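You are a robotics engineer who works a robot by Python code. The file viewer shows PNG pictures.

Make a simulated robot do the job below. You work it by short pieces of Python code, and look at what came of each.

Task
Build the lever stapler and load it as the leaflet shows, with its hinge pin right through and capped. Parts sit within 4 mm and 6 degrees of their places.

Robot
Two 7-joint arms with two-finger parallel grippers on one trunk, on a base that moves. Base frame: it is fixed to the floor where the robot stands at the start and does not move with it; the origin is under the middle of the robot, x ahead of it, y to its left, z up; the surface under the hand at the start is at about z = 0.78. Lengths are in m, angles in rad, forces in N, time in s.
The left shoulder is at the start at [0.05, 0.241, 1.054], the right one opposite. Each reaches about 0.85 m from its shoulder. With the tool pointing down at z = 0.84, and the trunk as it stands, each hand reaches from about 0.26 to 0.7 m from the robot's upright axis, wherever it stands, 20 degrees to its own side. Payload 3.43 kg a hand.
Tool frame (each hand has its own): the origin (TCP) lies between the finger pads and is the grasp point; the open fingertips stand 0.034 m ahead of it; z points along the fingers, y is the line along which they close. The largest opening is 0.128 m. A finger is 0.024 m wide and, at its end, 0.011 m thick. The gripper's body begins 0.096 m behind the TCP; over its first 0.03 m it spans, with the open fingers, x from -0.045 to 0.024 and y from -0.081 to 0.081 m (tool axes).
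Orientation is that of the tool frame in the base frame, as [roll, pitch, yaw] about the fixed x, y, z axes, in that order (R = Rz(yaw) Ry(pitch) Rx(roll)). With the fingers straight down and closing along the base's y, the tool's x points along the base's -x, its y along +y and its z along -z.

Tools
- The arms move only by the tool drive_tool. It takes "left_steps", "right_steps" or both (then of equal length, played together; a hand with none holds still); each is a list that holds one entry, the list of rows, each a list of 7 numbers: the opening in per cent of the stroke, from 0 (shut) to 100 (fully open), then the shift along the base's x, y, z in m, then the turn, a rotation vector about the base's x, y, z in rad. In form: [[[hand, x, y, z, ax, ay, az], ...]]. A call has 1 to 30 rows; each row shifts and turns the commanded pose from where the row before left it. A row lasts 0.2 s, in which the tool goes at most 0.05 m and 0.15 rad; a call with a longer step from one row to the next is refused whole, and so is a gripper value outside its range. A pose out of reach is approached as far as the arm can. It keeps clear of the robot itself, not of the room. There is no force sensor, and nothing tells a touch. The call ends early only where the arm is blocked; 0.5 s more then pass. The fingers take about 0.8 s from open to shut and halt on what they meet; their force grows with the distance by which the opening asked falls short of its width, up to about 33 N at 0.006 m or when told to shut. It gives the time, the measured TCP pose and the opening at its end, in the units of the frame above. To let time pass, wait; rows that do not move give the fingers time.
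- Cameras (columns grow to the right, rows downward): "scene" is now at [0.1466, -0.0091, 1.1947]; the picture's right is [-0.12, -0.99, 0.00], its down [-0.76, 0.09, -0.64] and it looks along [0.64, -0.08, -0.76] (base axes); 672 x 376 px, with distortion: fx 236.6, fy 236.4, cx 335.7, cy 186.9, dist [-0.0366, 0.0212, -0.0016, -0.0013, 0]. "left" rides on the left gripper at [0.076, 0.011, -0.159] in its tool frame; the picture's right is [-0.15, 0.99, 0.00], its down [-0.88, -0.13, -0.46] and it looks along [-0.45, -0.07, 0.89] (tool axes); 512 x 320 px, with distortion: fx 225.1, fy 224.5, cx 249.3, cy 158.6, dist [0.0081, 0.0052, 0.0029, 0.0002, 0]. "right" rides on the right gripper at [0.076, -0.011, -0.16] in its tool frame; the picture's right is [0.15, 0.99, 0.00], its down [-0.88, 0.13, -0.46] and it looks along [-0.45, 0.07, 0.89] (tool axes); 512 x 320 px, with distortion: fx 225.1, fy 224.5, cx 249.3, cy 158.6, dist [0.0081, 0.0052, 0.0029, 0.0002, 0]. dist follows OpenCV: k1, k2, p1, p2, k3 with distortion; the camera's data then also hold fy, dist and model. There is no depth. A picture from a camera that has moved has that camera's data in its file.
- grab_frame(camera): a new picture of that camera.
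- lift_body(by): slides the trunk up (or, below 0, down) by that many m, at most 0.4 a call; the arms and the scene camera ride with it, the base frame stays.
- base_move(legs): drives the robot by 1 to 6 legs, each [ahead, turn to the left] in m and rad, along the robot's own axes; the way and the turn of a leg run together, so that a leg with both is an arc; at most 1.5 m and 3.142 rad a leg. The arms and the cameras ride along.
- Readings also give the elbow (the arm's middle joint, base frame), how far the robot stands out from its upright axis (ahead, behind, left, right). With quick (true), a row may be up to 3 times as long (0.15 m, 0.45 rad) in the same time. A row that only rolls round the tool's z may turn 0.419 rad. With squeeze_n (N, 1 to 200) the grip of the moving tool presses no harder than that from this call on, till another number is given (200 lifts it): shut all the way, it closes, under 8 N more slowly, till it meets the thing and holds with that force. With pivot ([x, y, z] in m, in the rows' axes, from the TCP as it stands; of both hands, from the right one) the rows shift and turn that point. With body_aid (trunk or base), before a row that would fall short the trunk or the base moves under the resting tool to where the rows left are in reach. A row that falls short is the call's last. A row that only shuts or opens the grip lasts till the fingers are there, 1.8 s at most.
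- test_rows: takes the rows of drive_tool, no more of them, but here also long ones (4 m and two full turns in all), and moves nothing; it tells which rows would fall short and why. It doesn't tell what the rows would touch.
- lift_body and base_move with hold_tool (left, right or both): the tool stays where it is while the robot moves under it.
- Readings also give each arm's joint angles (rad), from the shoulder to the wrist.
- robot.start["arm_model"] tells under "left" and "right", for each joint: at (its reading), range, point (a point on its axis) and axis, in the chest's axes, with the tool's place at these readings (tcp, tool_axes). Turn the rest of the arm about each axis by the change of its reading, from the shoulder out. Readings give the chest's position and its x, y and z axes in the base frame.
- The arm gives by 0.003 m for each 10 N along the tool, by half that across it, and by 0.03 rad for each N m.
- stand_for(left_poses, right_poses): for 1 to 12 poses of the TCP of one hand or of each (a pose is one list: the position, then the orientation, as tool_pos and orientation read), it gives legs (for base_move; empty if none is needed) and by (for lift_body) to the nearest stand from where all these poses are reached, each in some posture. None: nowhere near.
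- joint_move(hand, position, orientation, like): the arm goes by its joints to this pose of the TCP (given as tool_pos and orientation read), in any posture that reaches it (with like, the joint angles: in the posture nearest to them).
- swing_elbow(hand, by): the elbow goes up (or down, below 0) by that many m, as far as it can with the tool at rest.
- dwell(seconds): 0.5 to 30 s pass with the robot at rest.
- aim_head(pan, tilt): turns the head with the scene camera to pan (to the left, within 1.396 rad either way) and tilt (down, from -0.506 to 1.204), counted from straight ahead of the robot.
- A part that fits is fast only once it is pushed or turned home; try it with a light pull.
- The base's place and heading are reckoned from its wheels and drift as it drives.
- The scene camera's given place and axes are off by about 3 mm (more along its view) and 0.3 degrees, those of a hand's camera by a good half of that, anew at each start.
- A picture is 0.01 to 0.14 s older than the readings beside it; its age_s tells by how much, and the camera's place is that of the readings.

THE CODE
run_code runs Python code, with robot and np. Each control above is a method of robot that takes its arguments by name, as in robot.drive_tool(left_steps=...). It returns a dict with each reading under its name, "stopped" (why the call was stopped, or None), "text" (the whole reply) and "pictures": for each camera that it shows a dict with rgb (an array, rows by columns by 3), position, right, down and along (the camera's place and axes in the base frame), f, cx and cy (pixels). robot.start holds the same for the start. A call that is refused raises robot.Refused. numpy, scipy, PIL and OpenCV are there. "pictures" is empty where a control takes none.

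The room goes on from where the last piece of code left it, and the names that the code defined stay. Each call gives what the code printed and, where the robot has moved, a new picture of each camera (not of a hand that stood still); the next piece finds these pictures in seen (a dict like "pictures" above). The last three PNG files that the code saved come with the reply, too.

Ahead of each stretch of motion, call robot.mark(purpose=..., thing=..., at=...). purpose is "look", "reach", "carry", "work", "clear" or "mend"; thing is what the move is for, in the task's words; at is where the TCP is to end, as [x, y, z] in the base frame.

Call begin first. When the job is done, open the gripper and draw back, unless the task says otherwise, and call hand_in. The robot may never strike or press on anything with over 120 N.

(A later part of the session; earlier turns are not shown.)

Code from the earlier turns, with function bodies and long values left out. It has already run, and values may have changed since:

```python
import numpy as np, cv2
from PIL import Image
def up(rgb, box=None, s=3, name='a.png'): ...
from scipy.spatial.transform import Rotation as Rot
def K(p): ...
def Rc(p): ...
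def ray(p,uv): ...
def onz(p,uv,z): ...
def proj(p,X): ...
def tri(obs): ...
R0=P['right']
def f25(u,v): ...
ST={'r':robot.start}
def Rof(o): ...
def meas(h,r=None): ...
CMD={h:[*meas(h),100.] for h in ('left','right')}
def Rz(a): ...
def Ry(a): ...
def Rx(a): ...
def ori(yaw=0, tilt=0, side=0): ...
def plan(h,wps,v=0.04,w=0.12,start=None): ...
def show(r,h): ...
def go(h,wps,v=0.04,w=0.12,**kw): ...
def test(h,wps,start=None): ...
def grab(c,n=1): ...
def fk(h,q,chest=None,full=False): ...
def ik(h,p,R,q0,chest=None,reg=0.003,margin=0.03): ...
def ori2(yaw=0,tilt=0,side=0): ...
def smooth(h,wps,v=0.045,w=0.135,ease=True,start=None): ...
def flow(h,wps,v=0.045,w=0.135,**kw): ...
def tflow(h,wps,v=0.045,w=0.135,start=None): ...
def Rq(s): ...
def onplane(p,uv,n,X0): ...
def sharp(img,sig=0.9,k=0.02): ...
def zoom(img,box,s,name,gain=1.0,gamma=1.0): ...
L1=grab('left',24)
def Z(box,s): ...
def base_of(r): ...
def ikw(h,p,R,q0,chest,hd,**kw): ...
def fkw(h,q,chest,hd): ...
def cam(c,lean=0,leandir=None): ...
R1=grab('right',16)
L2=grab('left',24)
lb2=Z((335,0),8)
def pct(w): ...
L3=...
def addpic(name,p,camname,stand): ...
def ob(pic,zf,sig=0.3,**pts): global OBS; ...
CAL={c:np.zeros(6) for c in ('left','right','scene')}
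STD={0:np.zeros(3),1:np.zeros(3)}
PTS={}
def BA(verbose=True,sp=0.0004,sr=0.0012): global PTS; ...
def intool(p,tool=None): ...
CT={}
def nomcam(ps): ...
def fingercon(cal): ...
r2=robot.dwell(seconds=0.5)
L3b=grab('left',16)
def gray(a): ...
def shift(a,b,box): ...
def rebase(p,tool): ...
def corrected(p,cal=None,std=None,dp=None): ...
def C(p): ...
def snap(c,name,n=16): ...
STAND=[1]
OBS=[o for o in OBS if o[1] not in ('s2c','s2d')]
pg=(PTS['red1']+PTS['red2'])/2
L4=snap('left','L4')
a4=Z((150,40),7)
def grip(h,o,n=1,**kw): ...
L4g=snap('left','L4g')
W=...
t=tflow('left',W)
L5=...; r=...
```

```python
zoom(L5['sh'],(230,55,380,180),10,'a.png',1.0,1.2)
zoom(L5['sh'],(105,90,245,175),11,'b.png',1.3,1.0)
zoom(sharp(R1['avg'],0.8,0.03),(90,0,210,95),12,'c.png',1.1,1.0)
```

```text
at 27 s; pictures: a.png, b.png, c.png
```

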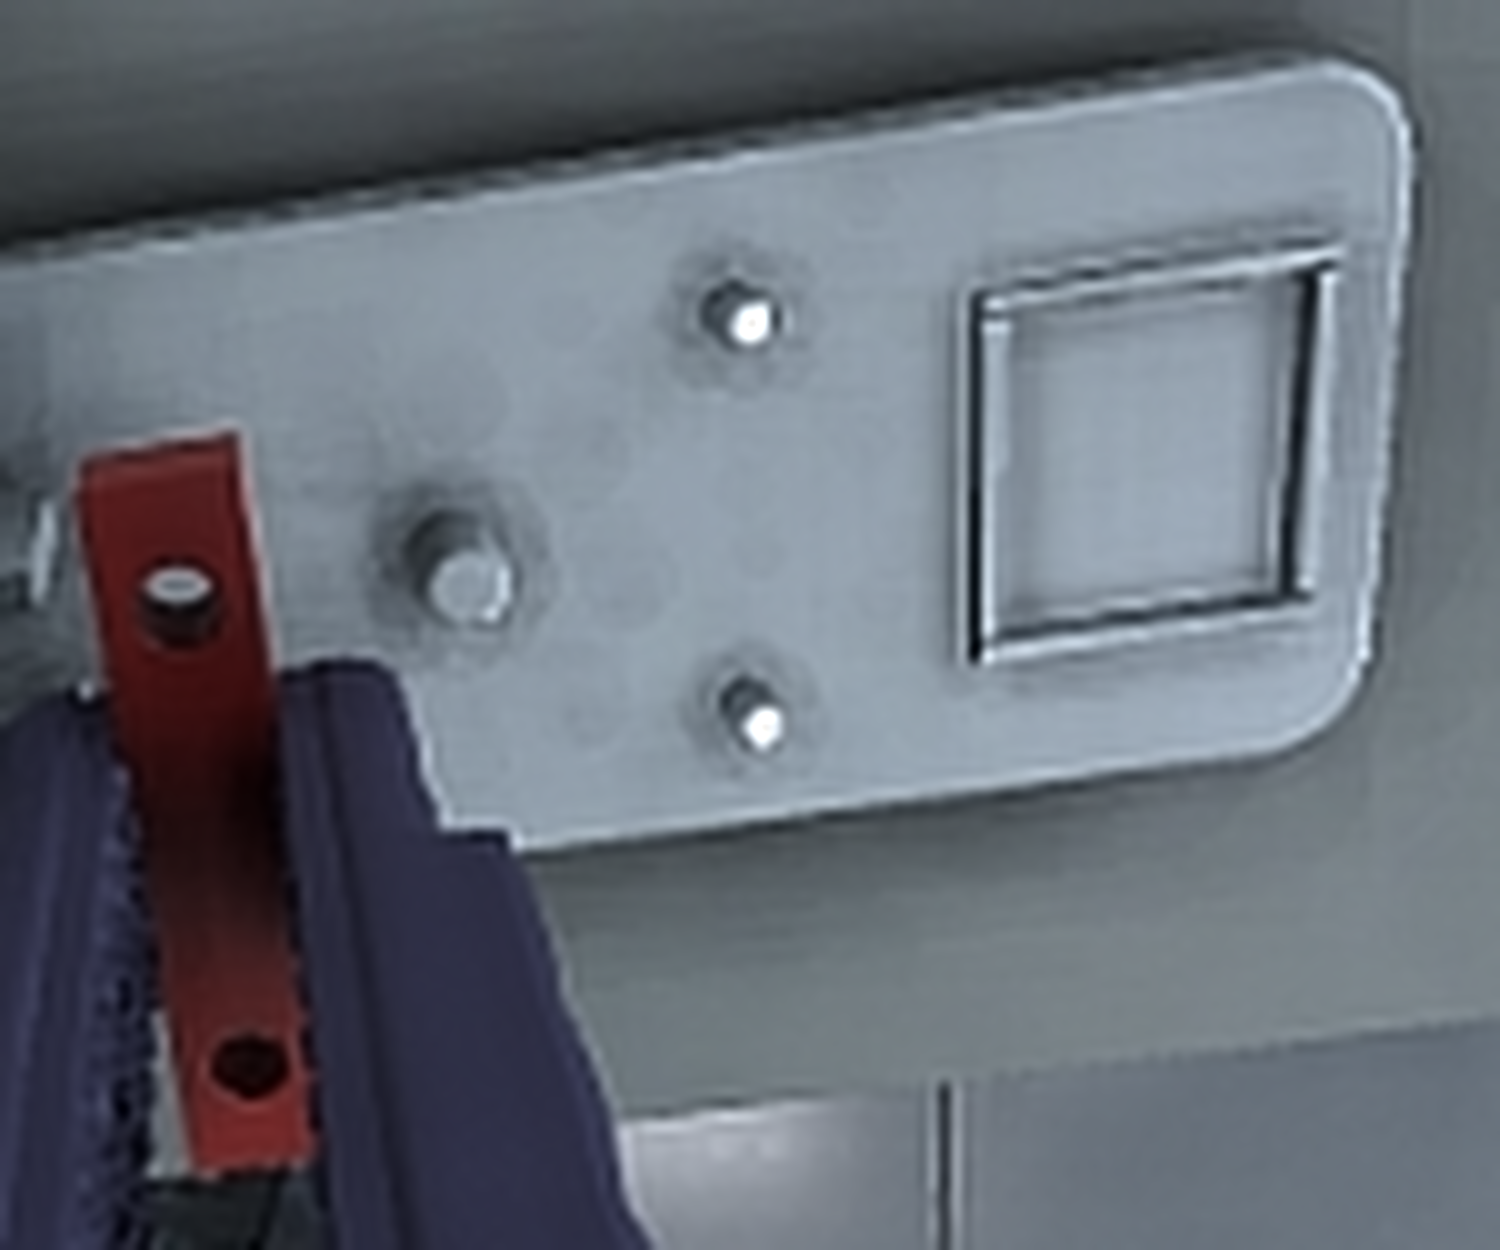

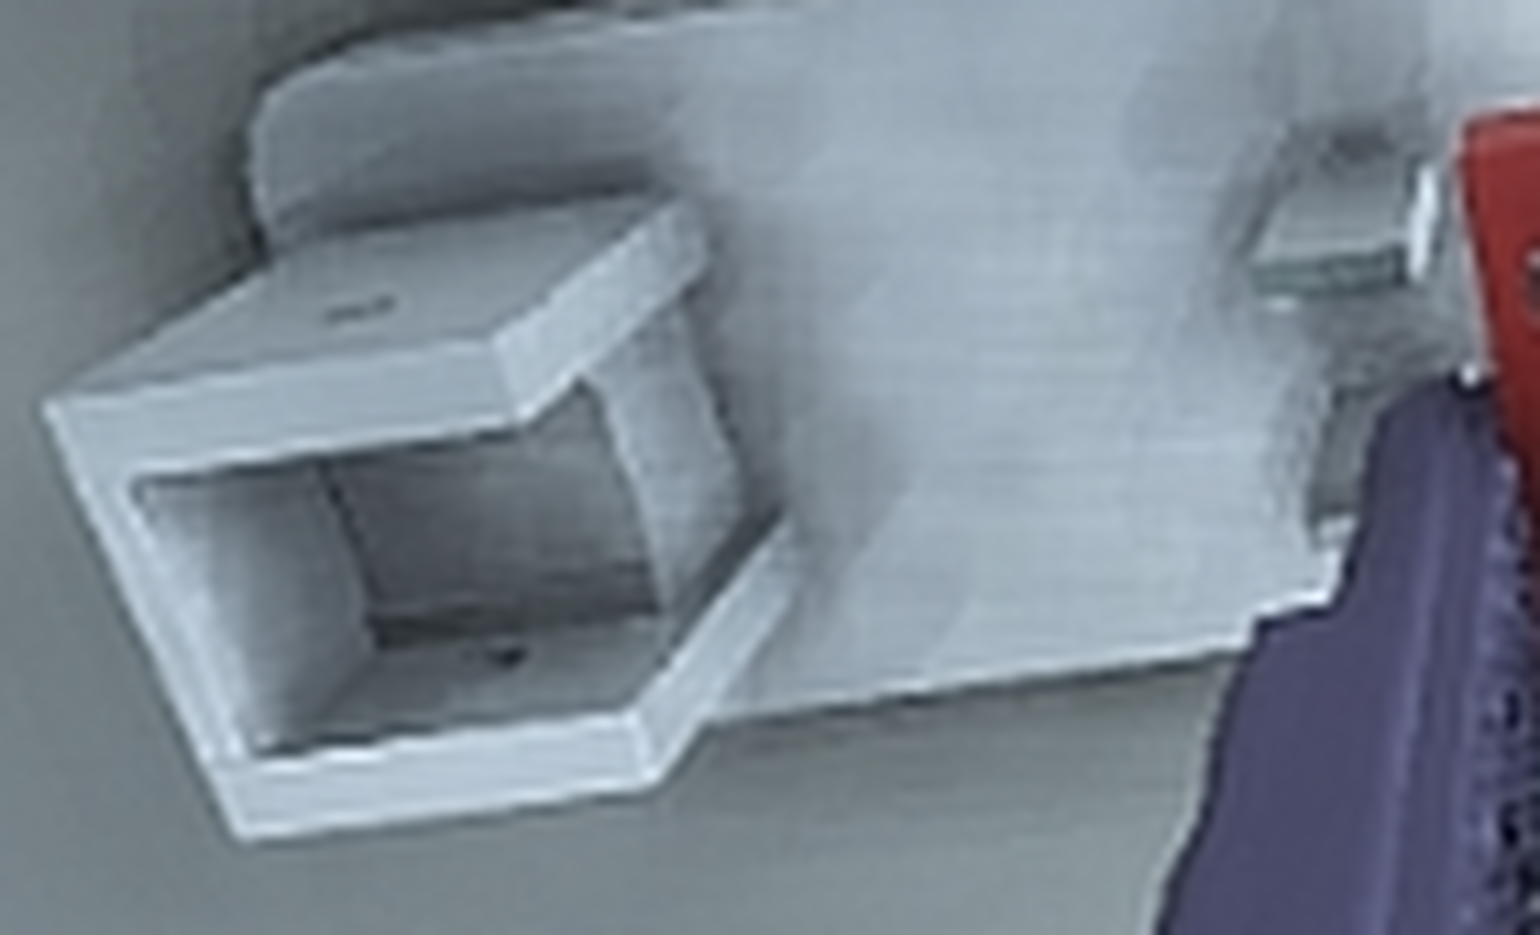

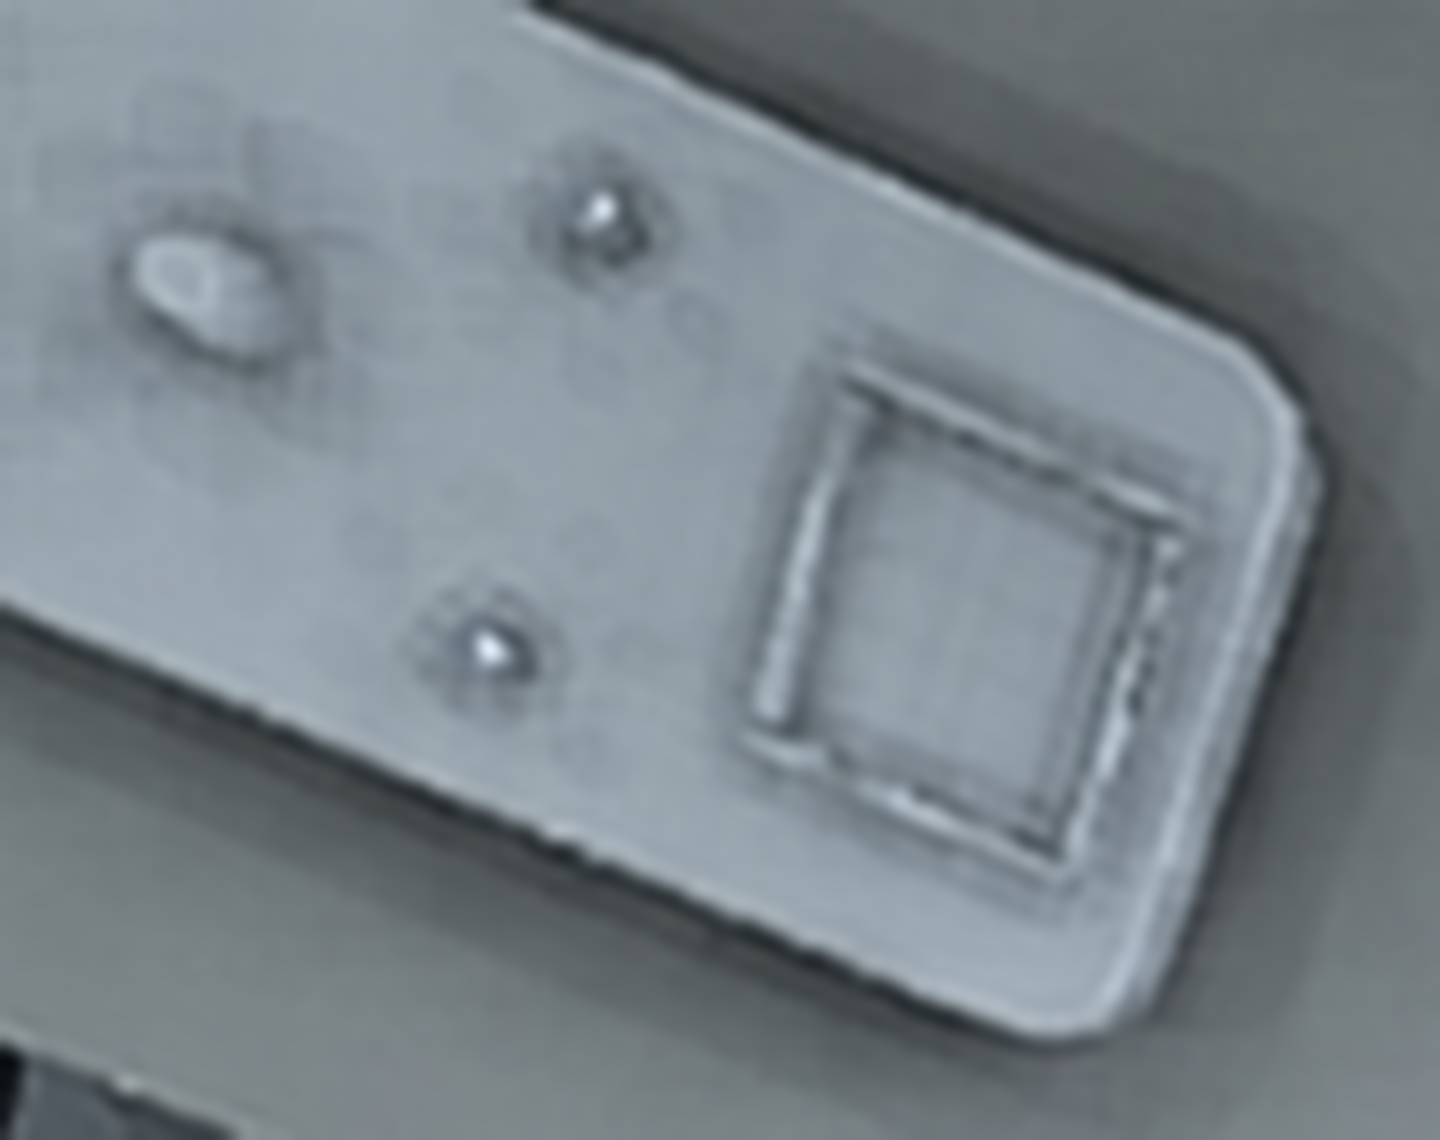

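```python
a5=Z((230,55),10); b5=Z((105,90),11); c1=Z((90,0),12)
ob('L5',a5,pegF=(751,320),pegN=(762,724),post=(470,585),sig=0.2)
ob('L5',b5,blk_bf=(42,403),blk_bn=(240,842),blk_ff=(492,338),blk_fn=(655,785),holeF=(362,310),sig=0.25)
ob('R1',c1,pegF=(598,207),pegN=(485,648),post=(175,272),sig=0.4)
BA(verbose=['pegN','pegF','post','blk_bn','blk_bf','blk_fn','blk_ff','holeN','red1','red2','cap'],sr=0.002)
def T(h='left'): return corrected(CT[h])
hz=L4g['tool'][0][2]-PTS['red1'][2]
H=[onz(T(),a5(178,604),hz),onz(T(),a5(249,1066),hz)]; print('holes in tool',H,np.linalg.norm(H[0]-H[1]))
g4=Z((200,80),8); print([onz(T(),g4(*uv),hz) for uv in [(383,286),(438,654)]])
print('end bottom',[onplane(T(),a5(*uv),(1,0,0),((H[0][0]+H[1][0])/2+0.032,0,0)) for uv in [(80,460),(238,430)]],'end top',[onz(T(),a5(*uv),hz) for uv in [(78,492),(243,462),(195,1175),(315,1160)]])
print('pegs',[onz(corrected(L5),a5(*uv),0.806) for uv in [(751,320),(762,724)]])
print('frame',[onz(C(L5),a5(*uv),0.799) for uv in [(980,293),(1345,240),(1315,612),(980,665)]])
print('peg feet',[onplane(C(L5),a5(*uv),(0,1,0),PTS[n]) for uv,n in [((732,308),'pegF'),((742,700),'pegN'),((445,548),'post')]])
```

```text
left [-0.96  1.08 -1.51] [-0.28 -0.07  0.05] sd [0.44 0.64 0.92] [0.12 0.08 0.08]
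right [-1.37 -1.14  2.3 ] [ 0.02 -0.06  0.01] sd [1.15 1.12 1.61] [0.15 0.15 0.14]
scene [ 5.98 -0.76  1.78] [-0.02 -0.12 -0.  ] sd [1.17 1.31 1.09] [0.16 0.14 0.13]
stands {0: array([-0.0002, -0.0001,  0.    ]), 1: array([0., 0., 0.])}
L1 rms 0.21 worst post [-0.02  0.71] dp [-0.03 -0.01  0.02] [ 0.04 -0.03 -0.04]
L2 rms 0.24 worst an2 [0.29 0.7 ] dp [-0.15  0.24 -0.28] [-0.04  0.04 -0.03]
L3 rms 0.14 worst cap [0.49 0.05] dp [ 0.45 -0.24 -0.07] [ 0.06 -0.01  0.04]
L4 rms 0.09 worst s1d [0.1  0.18] dp [-0.26  0.29  0.05] [-0.01 -0.01  0.03]
L5 rms 0.09 worst post [-0.12  0.14] dp [ 0.   -0.21  0.34] [-0.02  0.   -0.03]
R0 rms 0.22 worst blk_bf [-0.56 -0.29] dp [ 0.01 -0.03 -0.02] [-0.01 -0.    0.  ]
R1 rms 0.35 worst post [ 0.71 -0.01] dp [ 0.02  0.05 -0.03] [-0.01  0.   -0.01]
S2 rms 0.21 worst blk_fn [-0.07 -0.48] dp [ 0.   -0.01  0.05] [ 0.04 -0.    0.02]
S3 rms 0.26 worst an1 [-0.8   0.12] dp [ 0.01 -0.07 -0.05] [-0.03  0.   -0.01]
pegN [ 324.9 -231.1  805.2] [0.5 0.5 1.4]
pegF [ 368.9 -231.1  804.6] [0.4 0.5 1.4]
post [ 346.7 -199.3  810.7] [0.4 0.5 1.3]
blk_bn [324.1 -41.8 846.2] [0.4 0.4 1.1]
blk_bf [366.8 -41.5 845.9] [0.4 0.4 1.1]
blk_fn [324.7 -81.5 846.8] [0.4 0.4 1.2]
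blk_ff [367.1 -81.2 846.9] [0.4 0.5 1.2]
holeN [323.1 -61.7 833.5] [0.7 0.6 1.6]
red1 [505.6 175.1 800.4] [0.4 0.5 1.4]
red2 [507.1 218.9 800.5] [0.5 0.6 1.4]
cap [563.1 117.6 798.3] [0.7 0.4 1.5]
holes in tool [array([0.0226, 0.0003, 0.0235]), array([-0.0221,  0.0002,  0.0235])] 0.04462298341645171
[array([0.0222, 0.0003, 0.0235]), array([-0.0222,  0.0001,  0.0235])]
end bottom [array([ 0.0323, -0.0071,  0.039 ]), array([0.0323, 0.007 , 0.0416])] end top [array([ 0.0331, -0.0064,  0.0235]), array([0.0336, 0.0073, 0.0235]), array([-0.033 , -0.0065,  0.0235]), array([-0.033 ,  0.005 ,  0.0235])]
pegs [array([ 0.3693, -0.2304,  0.806 ]), array([ 0.3253, -0.2304,  0.806 ])]
frame [array([ 0.3672, -0.256 ,  0.799 ]), array([ 0.3673, -0.2933,  0.799 ]), array([ 0.3272, -0.2937,  0.799 ]), array([ 0.3261, -0.2568,  0.799 ])]
peg feet [array([ 0.3685, -0.2311,  0.7949]), array([ 0.3238, -0.2311,  0.7939]), array([ 0.3433, -0.1993,  0.7824])]
at 27 s; pictures: none, as the robot has not moved
```

```python
def rel(h,d,drot=None,v=0.01,o=None,**kw):
    R=CMD[h][1] if drot is None else Rot.from_rotvec(np.radians(drot)).as_matrix()@CMD[h][1]
    return go(h,[(CMD[h][0]+np.array(d,float),R,o,v)],**kw)
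tgt=np.array([0.3469,-0.2312,0.850])
r=flow('left',[((0.346,-0.222,0.868),cam(0.35),0),(tgt,cam(0.35),0)],v=0.02)
L6=snap('left','L6'); S4=snap('scene','S4')
def mark(p,X,box,s,name,gain=1.2,gamma=1.0,img=None,lines=(),col=(0,255,0)):
    im=zoom(p['sh'] if img is None else img,box,s,name,gain,gamma).copy(); q=C(p)
    f=lambda uv:tuple(int(round(v*16)) for v in ((uv[0]-box[0]+0.5)*s-0.5,(uv[1]-box[1]+0.5)*s-0.5))
    if len(X):
        for uv in proj(q,np.array(X)): cv2.circle(im,f(uv),3*16,col,1,cv2.LINE_AA,4)
    for ln in lines:
        c=col
        if isinstance(ln,tuple): ln,c=ln
        uv=proj(q,np.array(ln))
        for i in range(len(uv)-1): cv2.line(im,f(uv[i]),f(uv[i+1]),c,1,cv2.LINE_AA,4)
    Image.fromarray(im).save(name); return im
mark(L6,[PTS['pegN'],PTS['pegF'],PTS['post']],(180,70,330,190),9,'a.png',1.3,0.9)
mark(S4,[PTS['pegN'],PTS['pegF'],PTS['post']],(385,195,475,265),14,'b.png',1.4,0.9)
```

```text
left t 28.0 pos [ 0.3477 -0.2315  0.8489] err(mm) [ 0.8 -0.3 -1.1] rot err(deg) [ 0.03 -0.11  0.05] open 0.0128 stopped None
  joints [1.808, 0.225, -1.731, 1.728, -1.36, 1.433, 2.072] elbow [0.4699, 0.0386, 1.1212] chest [0.0196, -0.006, 1.0543]
at 28 s; pictures: scene, left, a.png, b.png
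```

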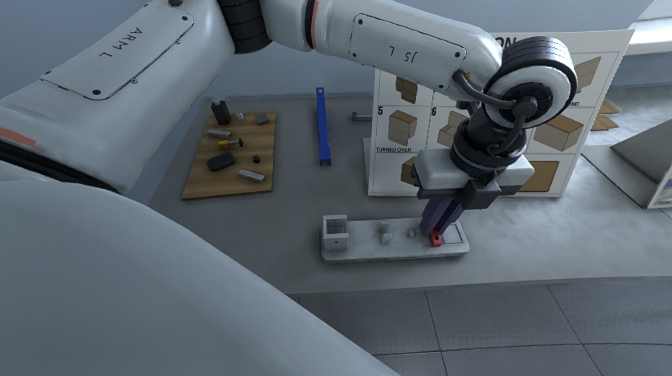

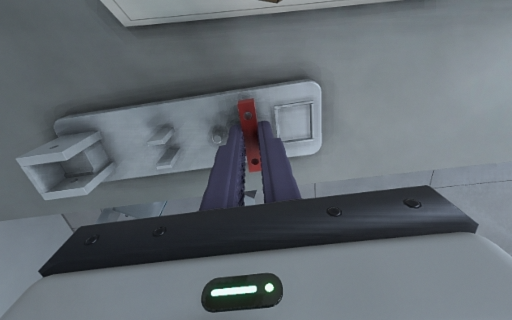

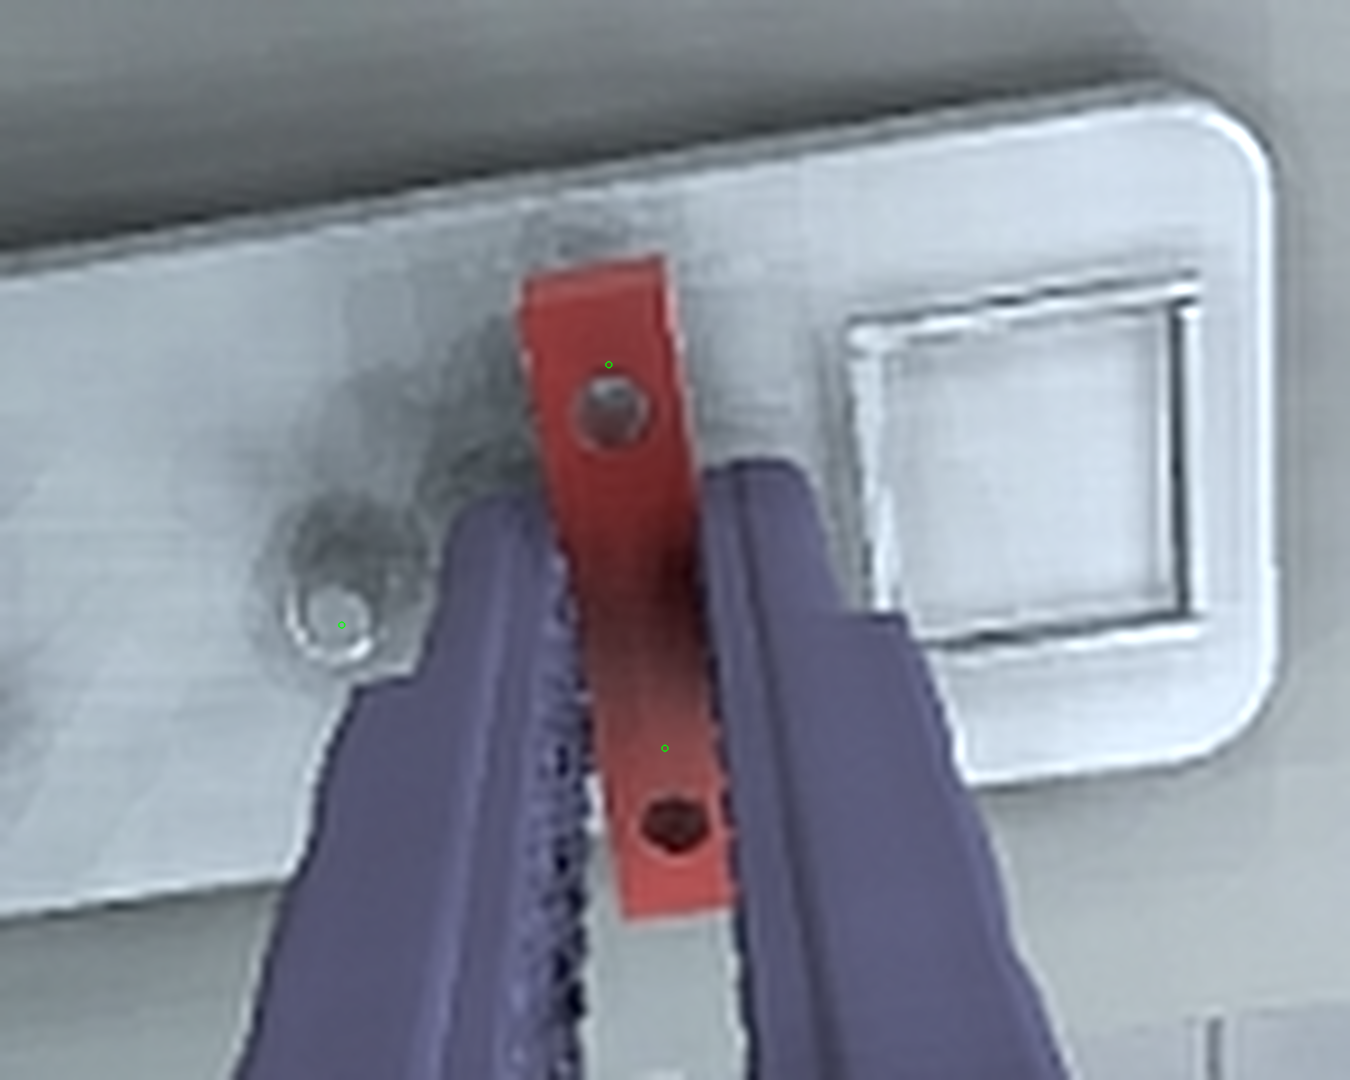

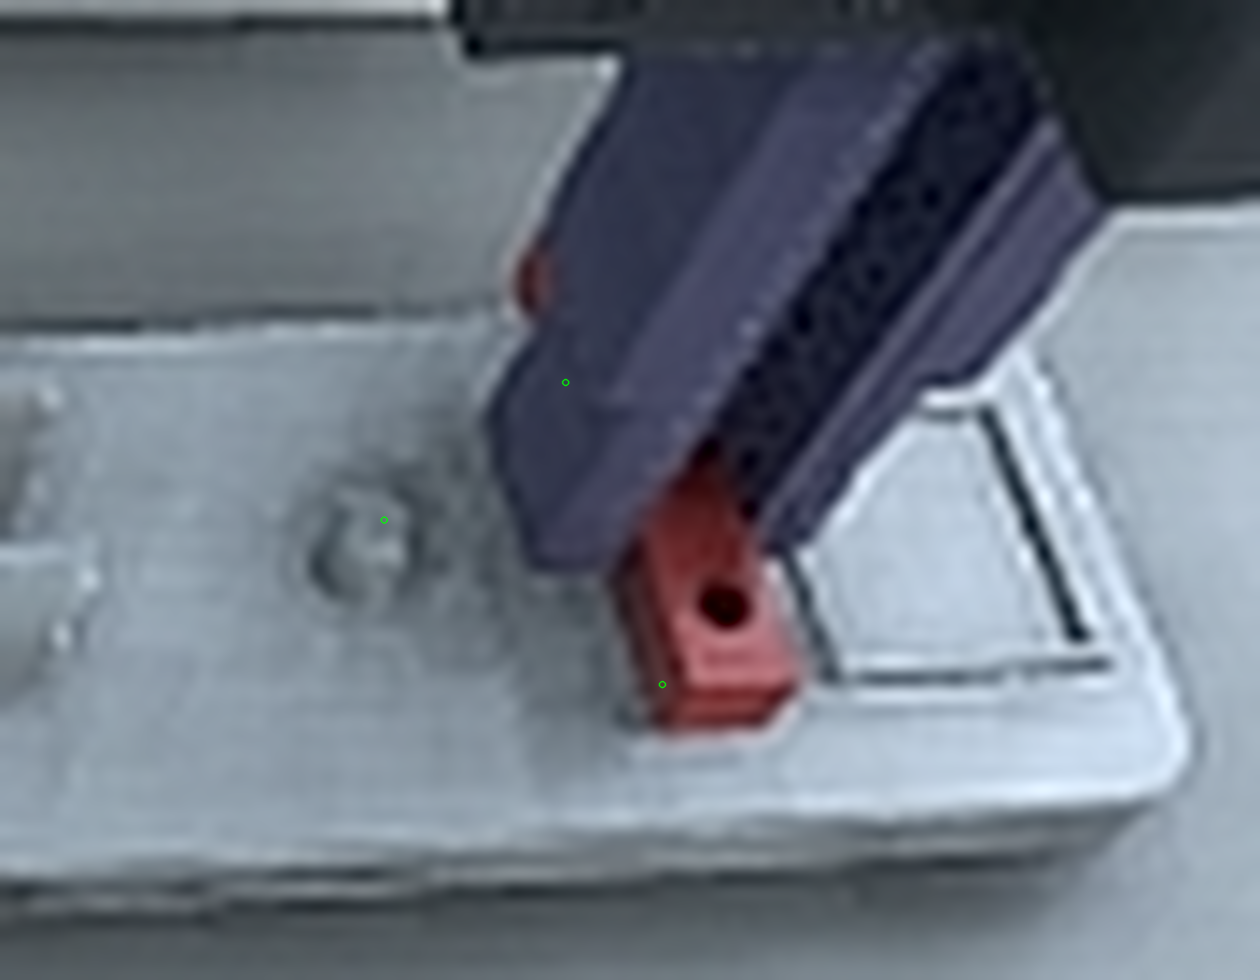

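```python
a6=Z((180,70),9); b6=Z((0,0),1)
print('post',onz(C(L6),a6(335,620),PTS['post'][2])-PTS['post'])
print('frame',[onz(C(L6),a6(*uv),0.799) for uv in [(848,322),(1203,272),(1200,637)]])
def align(pa,pb,z,x0,x1,y0,y1,res=0.0005,mask=None,motion=cv2.MOTION_TRANSLATION,save=None):
    """shift (m) of things on plane z as seen in pb against pa"""
    A=ortho(pa,z,x0,x1,y0,y1,res);B=ortho(pb,z,x0,x1,y0,y1,res)
    hp=lambda a:gray(a)-cv2.GaussianBlur(gray(a),(0,0),8)
    w=np.eye(2,3,dtype=np.float32); cc,w=cv2.findTransformECC(hp(A),hp(B),w,motion,(3,200,1e-6),mask,5)
    if save: Image.fromarray(np.hstack([A,B]).clip(0,255).astype(np.uint8)).save(save)
    c=np.array([A.shape[1]/2,A.shape[0]/2]); d=w[:,:2]@c+w[:,2]-c
    return np.array([-d[1],-d[0]])*res,np.degrees(np.arctan2(w[1,0],w[0,0])),cc
def ortho(p,z,x0,x1,y0,y1,res=0.0005,q=None):
    xs=np.arange(x1,x0,-res); ys=np.arange(y1,y0,-res); Y,X=np.meshgrid(ys,xs)
    uv=proj(q or C(p),np.c_[X.ravel(),Y.ravel(),np.full(X.size,z)]).reshape(*X.shape,2).astype(np.float32)
    return cv2.remap(p['sh'].astype(np.float32),uv[...,0],uv[...,1],cv2.INTER_CUBIC)
print(align(L5,L6,0.797,0.338,0.39,-0.31,-0.252))
print(align(L5,L6,0.7945,0.375,0.395,-0.31,-0.25))
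zoom(L6['sh'],(10,115,190,205),9,'a.png',1.3,1.0)
```

```text
post [0.0006 0.0006 0.    ]
frame [array([ 0.3684, -0.2563,  0.799 ]), array([ 0.3685, -0.2931,  0.799 ]), array([ 0.3273, -0.2923,  0.799 ])]
(array([0.0008, 0.0003]), np.float32(0.0), 0.8331152087699238)
(array([0.0009, 0.0002]), np.float32(0.0), 0.9545154790123502)
at 28 s; pictures: a.png
```

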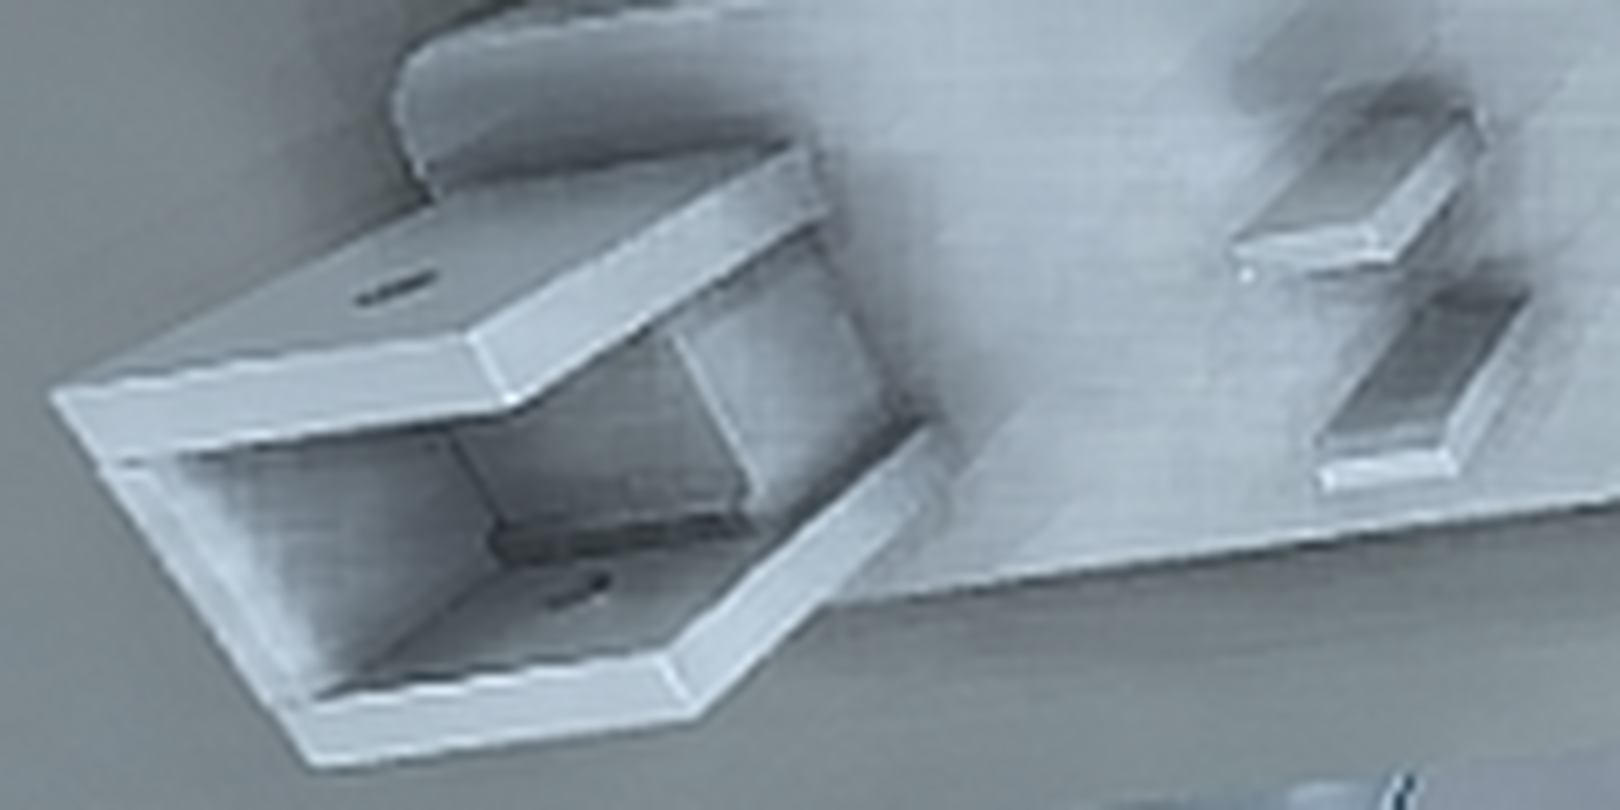

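```python
b6=Z((10,115),9)
ob('L6',b6,blk_bf=(48,392),blk_bn=(312,768),blk_ff=(468,333),blk_fn=(698,716),holeF=(397,288),sig=0.25)
ob('L6',a6,post=(335,620),sig=0.25)
c0=CMD['left'][0].copy()
r=go('left',[(c0+[0,0.001,-0.002],None,0,0.003),(c0+[0,0.001,-0.010],None,0,0.003)])
L7=snap('left','L7')
mark(L7,[PTS['pegN'],PTS['pegF'],PTS['post']],(180,70,330,190),9,'a.png',1.3,0.9)
```

```text
left t 29.1 pos [ 0.3487 -0.2298  0.8386] err(mm) [ 1.8  0.4 -1.4] rot err(deg) [ 0.03 -0.11  0.05] open 0.0128 stopped None
  joints [1.789, 0.227, -1.747, 1.737, -1.381, 1.414, 2.079] elbow [0.4703, 0.0386, 1.1171] chest [0.0196, -0.006, 1.0543]
at 29 s; pictures: scene, left, a.png
```

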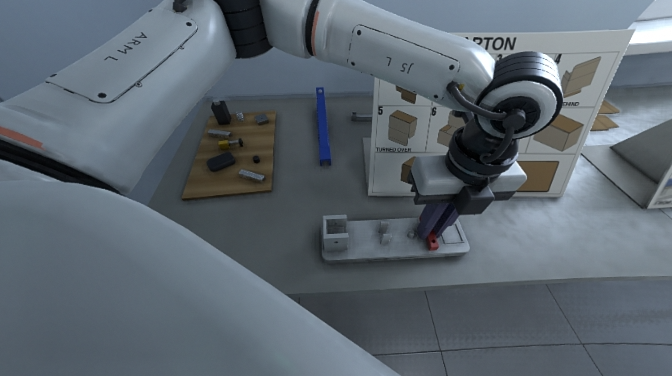

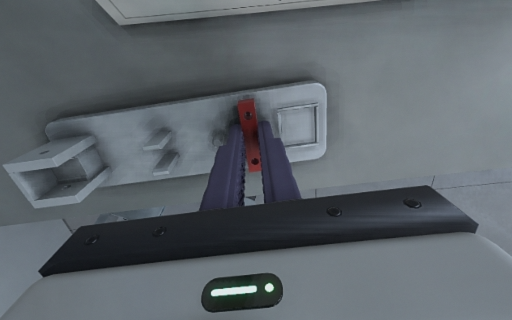

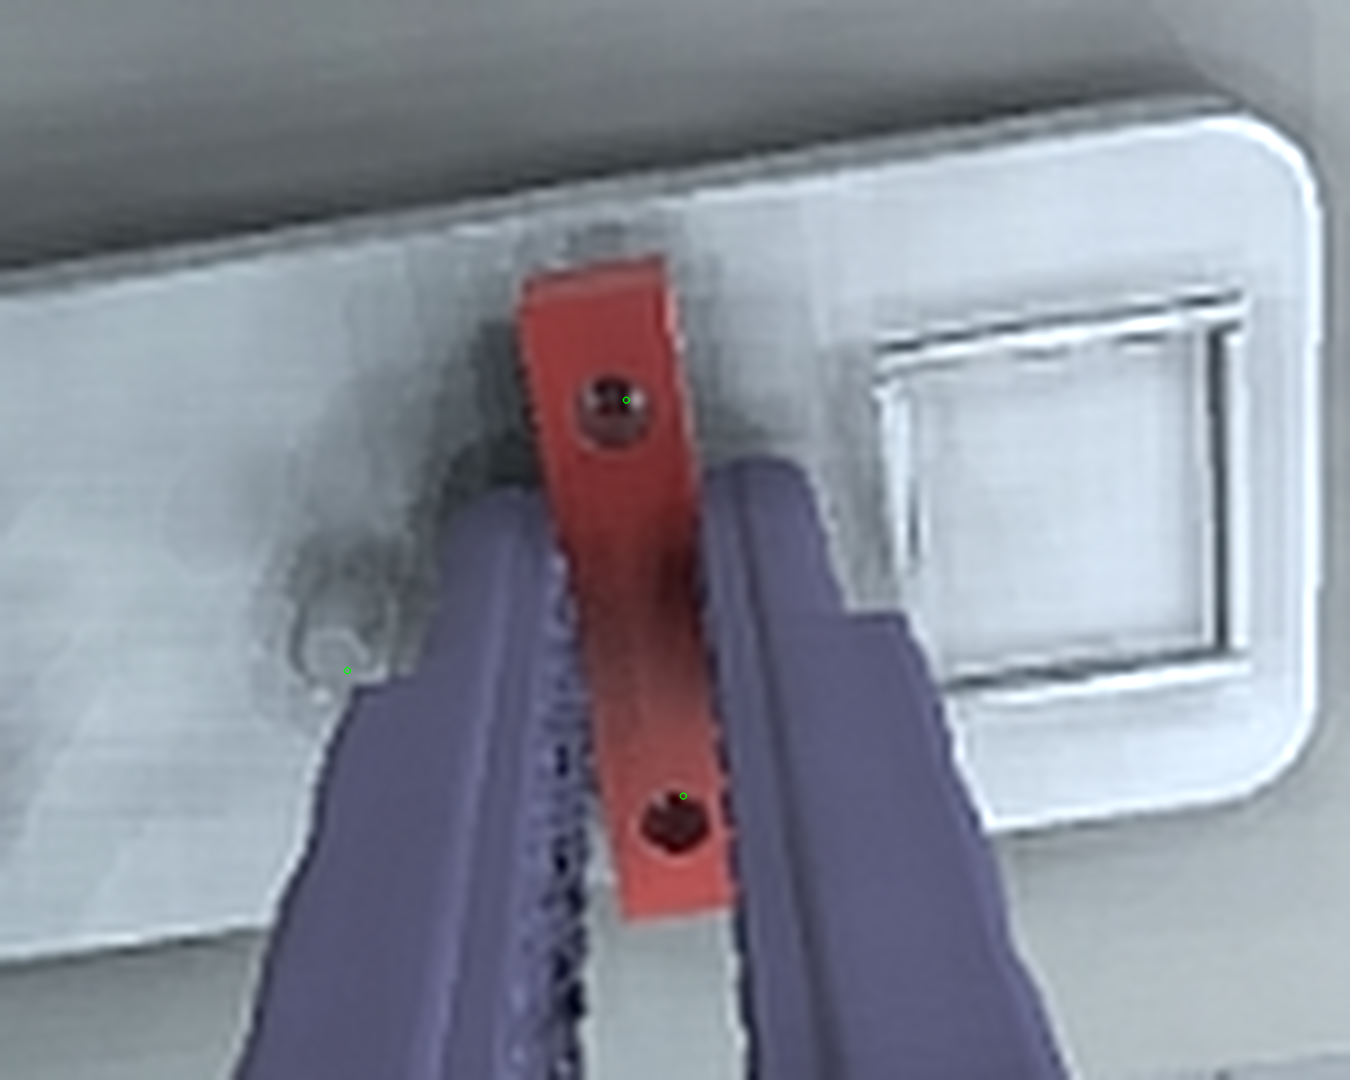

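```python
print(align(L5,L7,0.797,0.338,0.39,-0.31,-0.252))
robot.mark(purpose="work", thing="red paper stop", at=[0.3475,-0.2305,0.834])
r=rel('left',[0,0,-0.009],v=0.003)
L8=snap('left','L8')
print(align(L5,L8,0.797,0.338,0.39,-0.31,-0.252))
mark(L8,[PTS['pegN'],PTS['pegF'],PTS['post']],(180,70,330,190),9,'a.png',1.3,0.9)
```

```text
(array([0.0016, 0.0002]), np.float32(0.0), 0.810116846349456)
left t 29.9 pos [ 0.3465 -0.2308  0.8346] err(mm) [-0.4 -0.6  3.6] rot err(deg) [-0.09 -0.06  0.05] open 0.0128 stopped None
  joints [1.782, 0.225, -1.752, 1.738, -1.388, 1.407, 2.079] elbow [0.4726, 0.0416, 1.1163] chest [0.0191, -0.0056, 1.0545]
(array([ 0.0005, -0.0009]), np.float32(0.0), 0.8058882377875378)
at 30 s; pictures: scene, left, a.png
```

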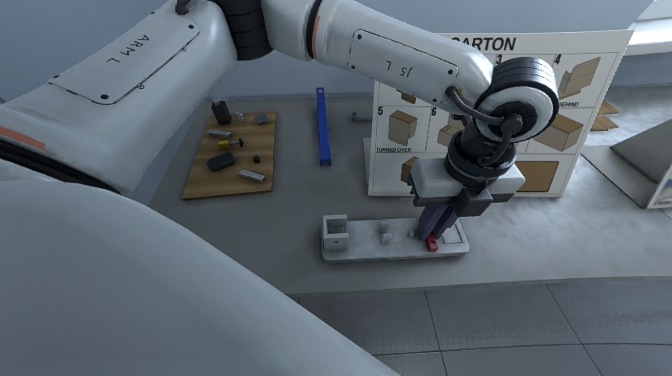

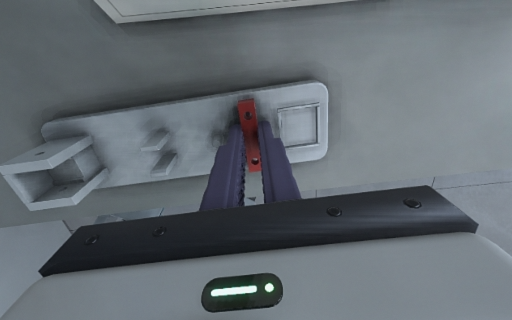

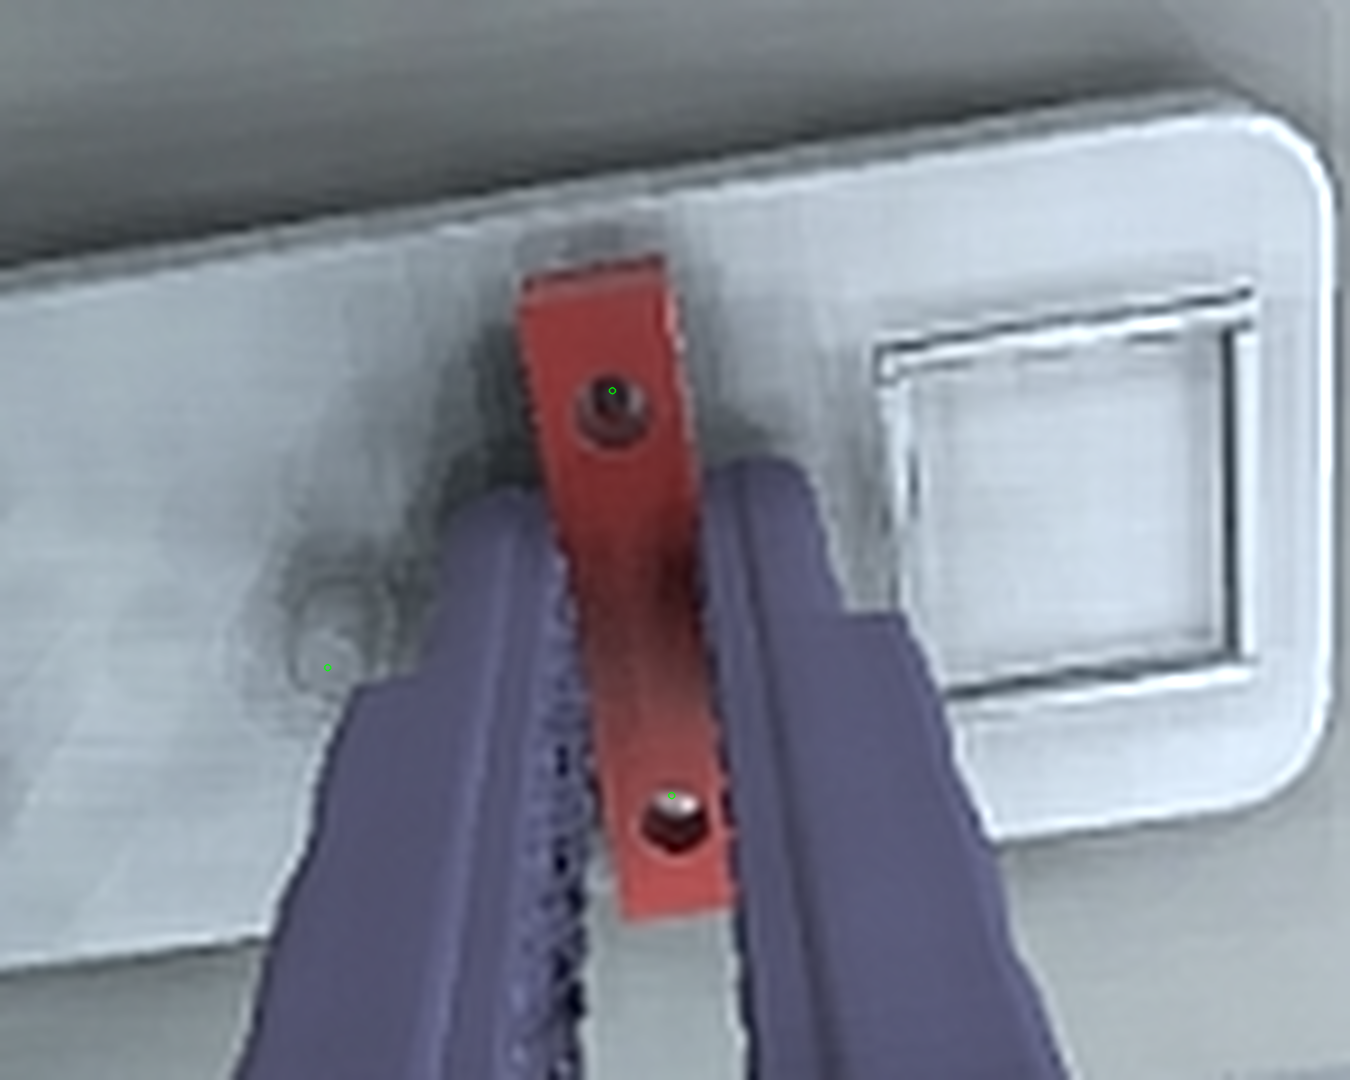

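```python
c0=CMD['left'][0].copy()
r=go('left',[(c0+[0,0,0.004],None,0,0.002),(c0+[0,0,0.004],None,0),(c0+[0,0,0.009],None,0,0.0025)],squeeze_n=1.5)
L9=snap('left','L9')
mark(L9,[PTS['pegN'],PTS['pegF'],PTS['post']],(180,70,330,190),9,'a.png',1.3,0.9)
print(shift(L8['avg'],L9['avg'],(240,98,258,122)))
```

```text
left t 31.2 pos [ 0.3475 -0.2295  0.8389] err(mm) [ 0.6  0.7 -1.1] rot err(deg) [ 0.03 -0.06  0.05] open 0.0139 stopped None
  joints [1.789, 0.229, -1.745, 1.737, -1.379, 1.415, 2.075] elbow [0.4695, 0.0406, 1.1156] chest [0.0196, -0.006, 1.0543]
[ 0.0559 -0.0297]
at 31 s; pictures: scene, left, a.png
```

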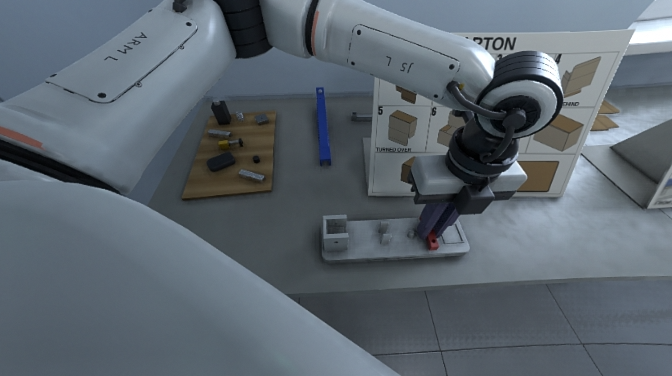

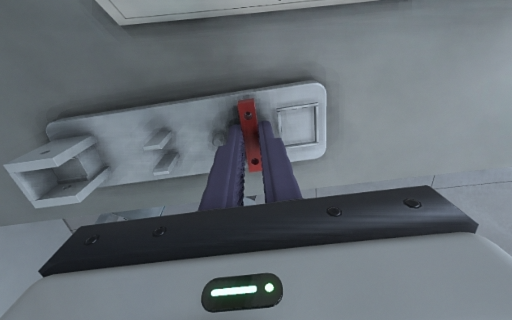

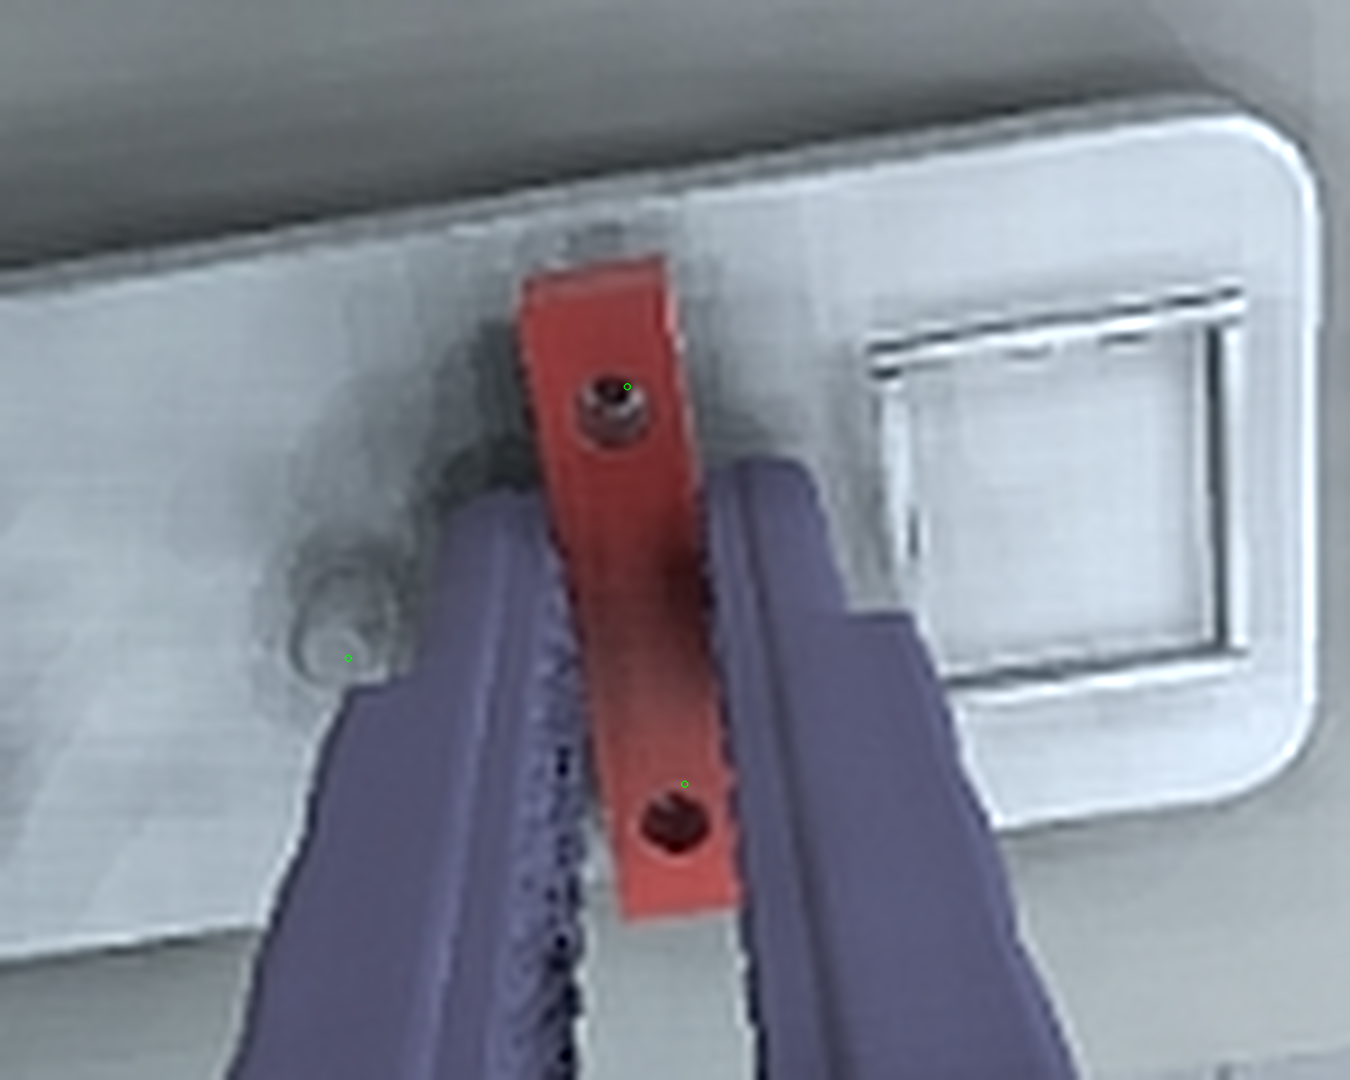

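```python
c0=CMD['left'][0].copy()
r=go('left',[(c0+[0,0,-0.004],None,0,0.002),(c0+[0,0,-0.013],None,0,0.003)],squeeze_n=200)
L10=snap('left','L10')
mark(L10,[PTS['pegN'],PTS['pegF'],PTS['post']],(180,70,330,190),9,'a.png',1.3,0.9)
print(shift(L8['avg'],L10['avg'],(240,98,258,122)))
def scale(a,b,box):
    A=gray(a[box[1]:box[3],box[0]:box[2]]);B=gray(b[box[1]:box[3],box[0]:box[2]])
    w=np.eye(2,3,dtype=np.float32); cc,w=cv2.findTransformECC(A,B,w,cv2.MOTION_AFFINE,(3,100,1e-6),None,3); return w
for p in (L9,L10): print([shift(L8['avg'],p['avg'],b) for b in [(295,75,335,160),(135,122,185,180),(0,130,115,215)]])
```

```text
left t 32.4 pos [ 0.3472 -0.2301  0.8329] err(mm) [0.3 0.1 5.9] rot err(deg) [-0.09 -0.06  0.05] open 0.013 stopped None
  joints [1.778, 0.227, -1.751, 1.737, -1.389, 1.408, 2.077] elbow [0.4723, 0.0392, 1.1155] chest [0.0185, -0.0063, 1.0539]
[0.035  0.1159]
[array([-1.4946, -0.253 ], dtype=float32), array([ 1.8694, -1.2767], dtype=float32), array([ 4.671 , -1.8372], dtype=float32)]
[array([-0.1094,  0.3533], dtype=float32), array([-0.1134,  0.5099], dtype=float32), array([-0.1213,  0.5692], dtype=float32)]
at 32 s; pictures: scene, left, a.png
```

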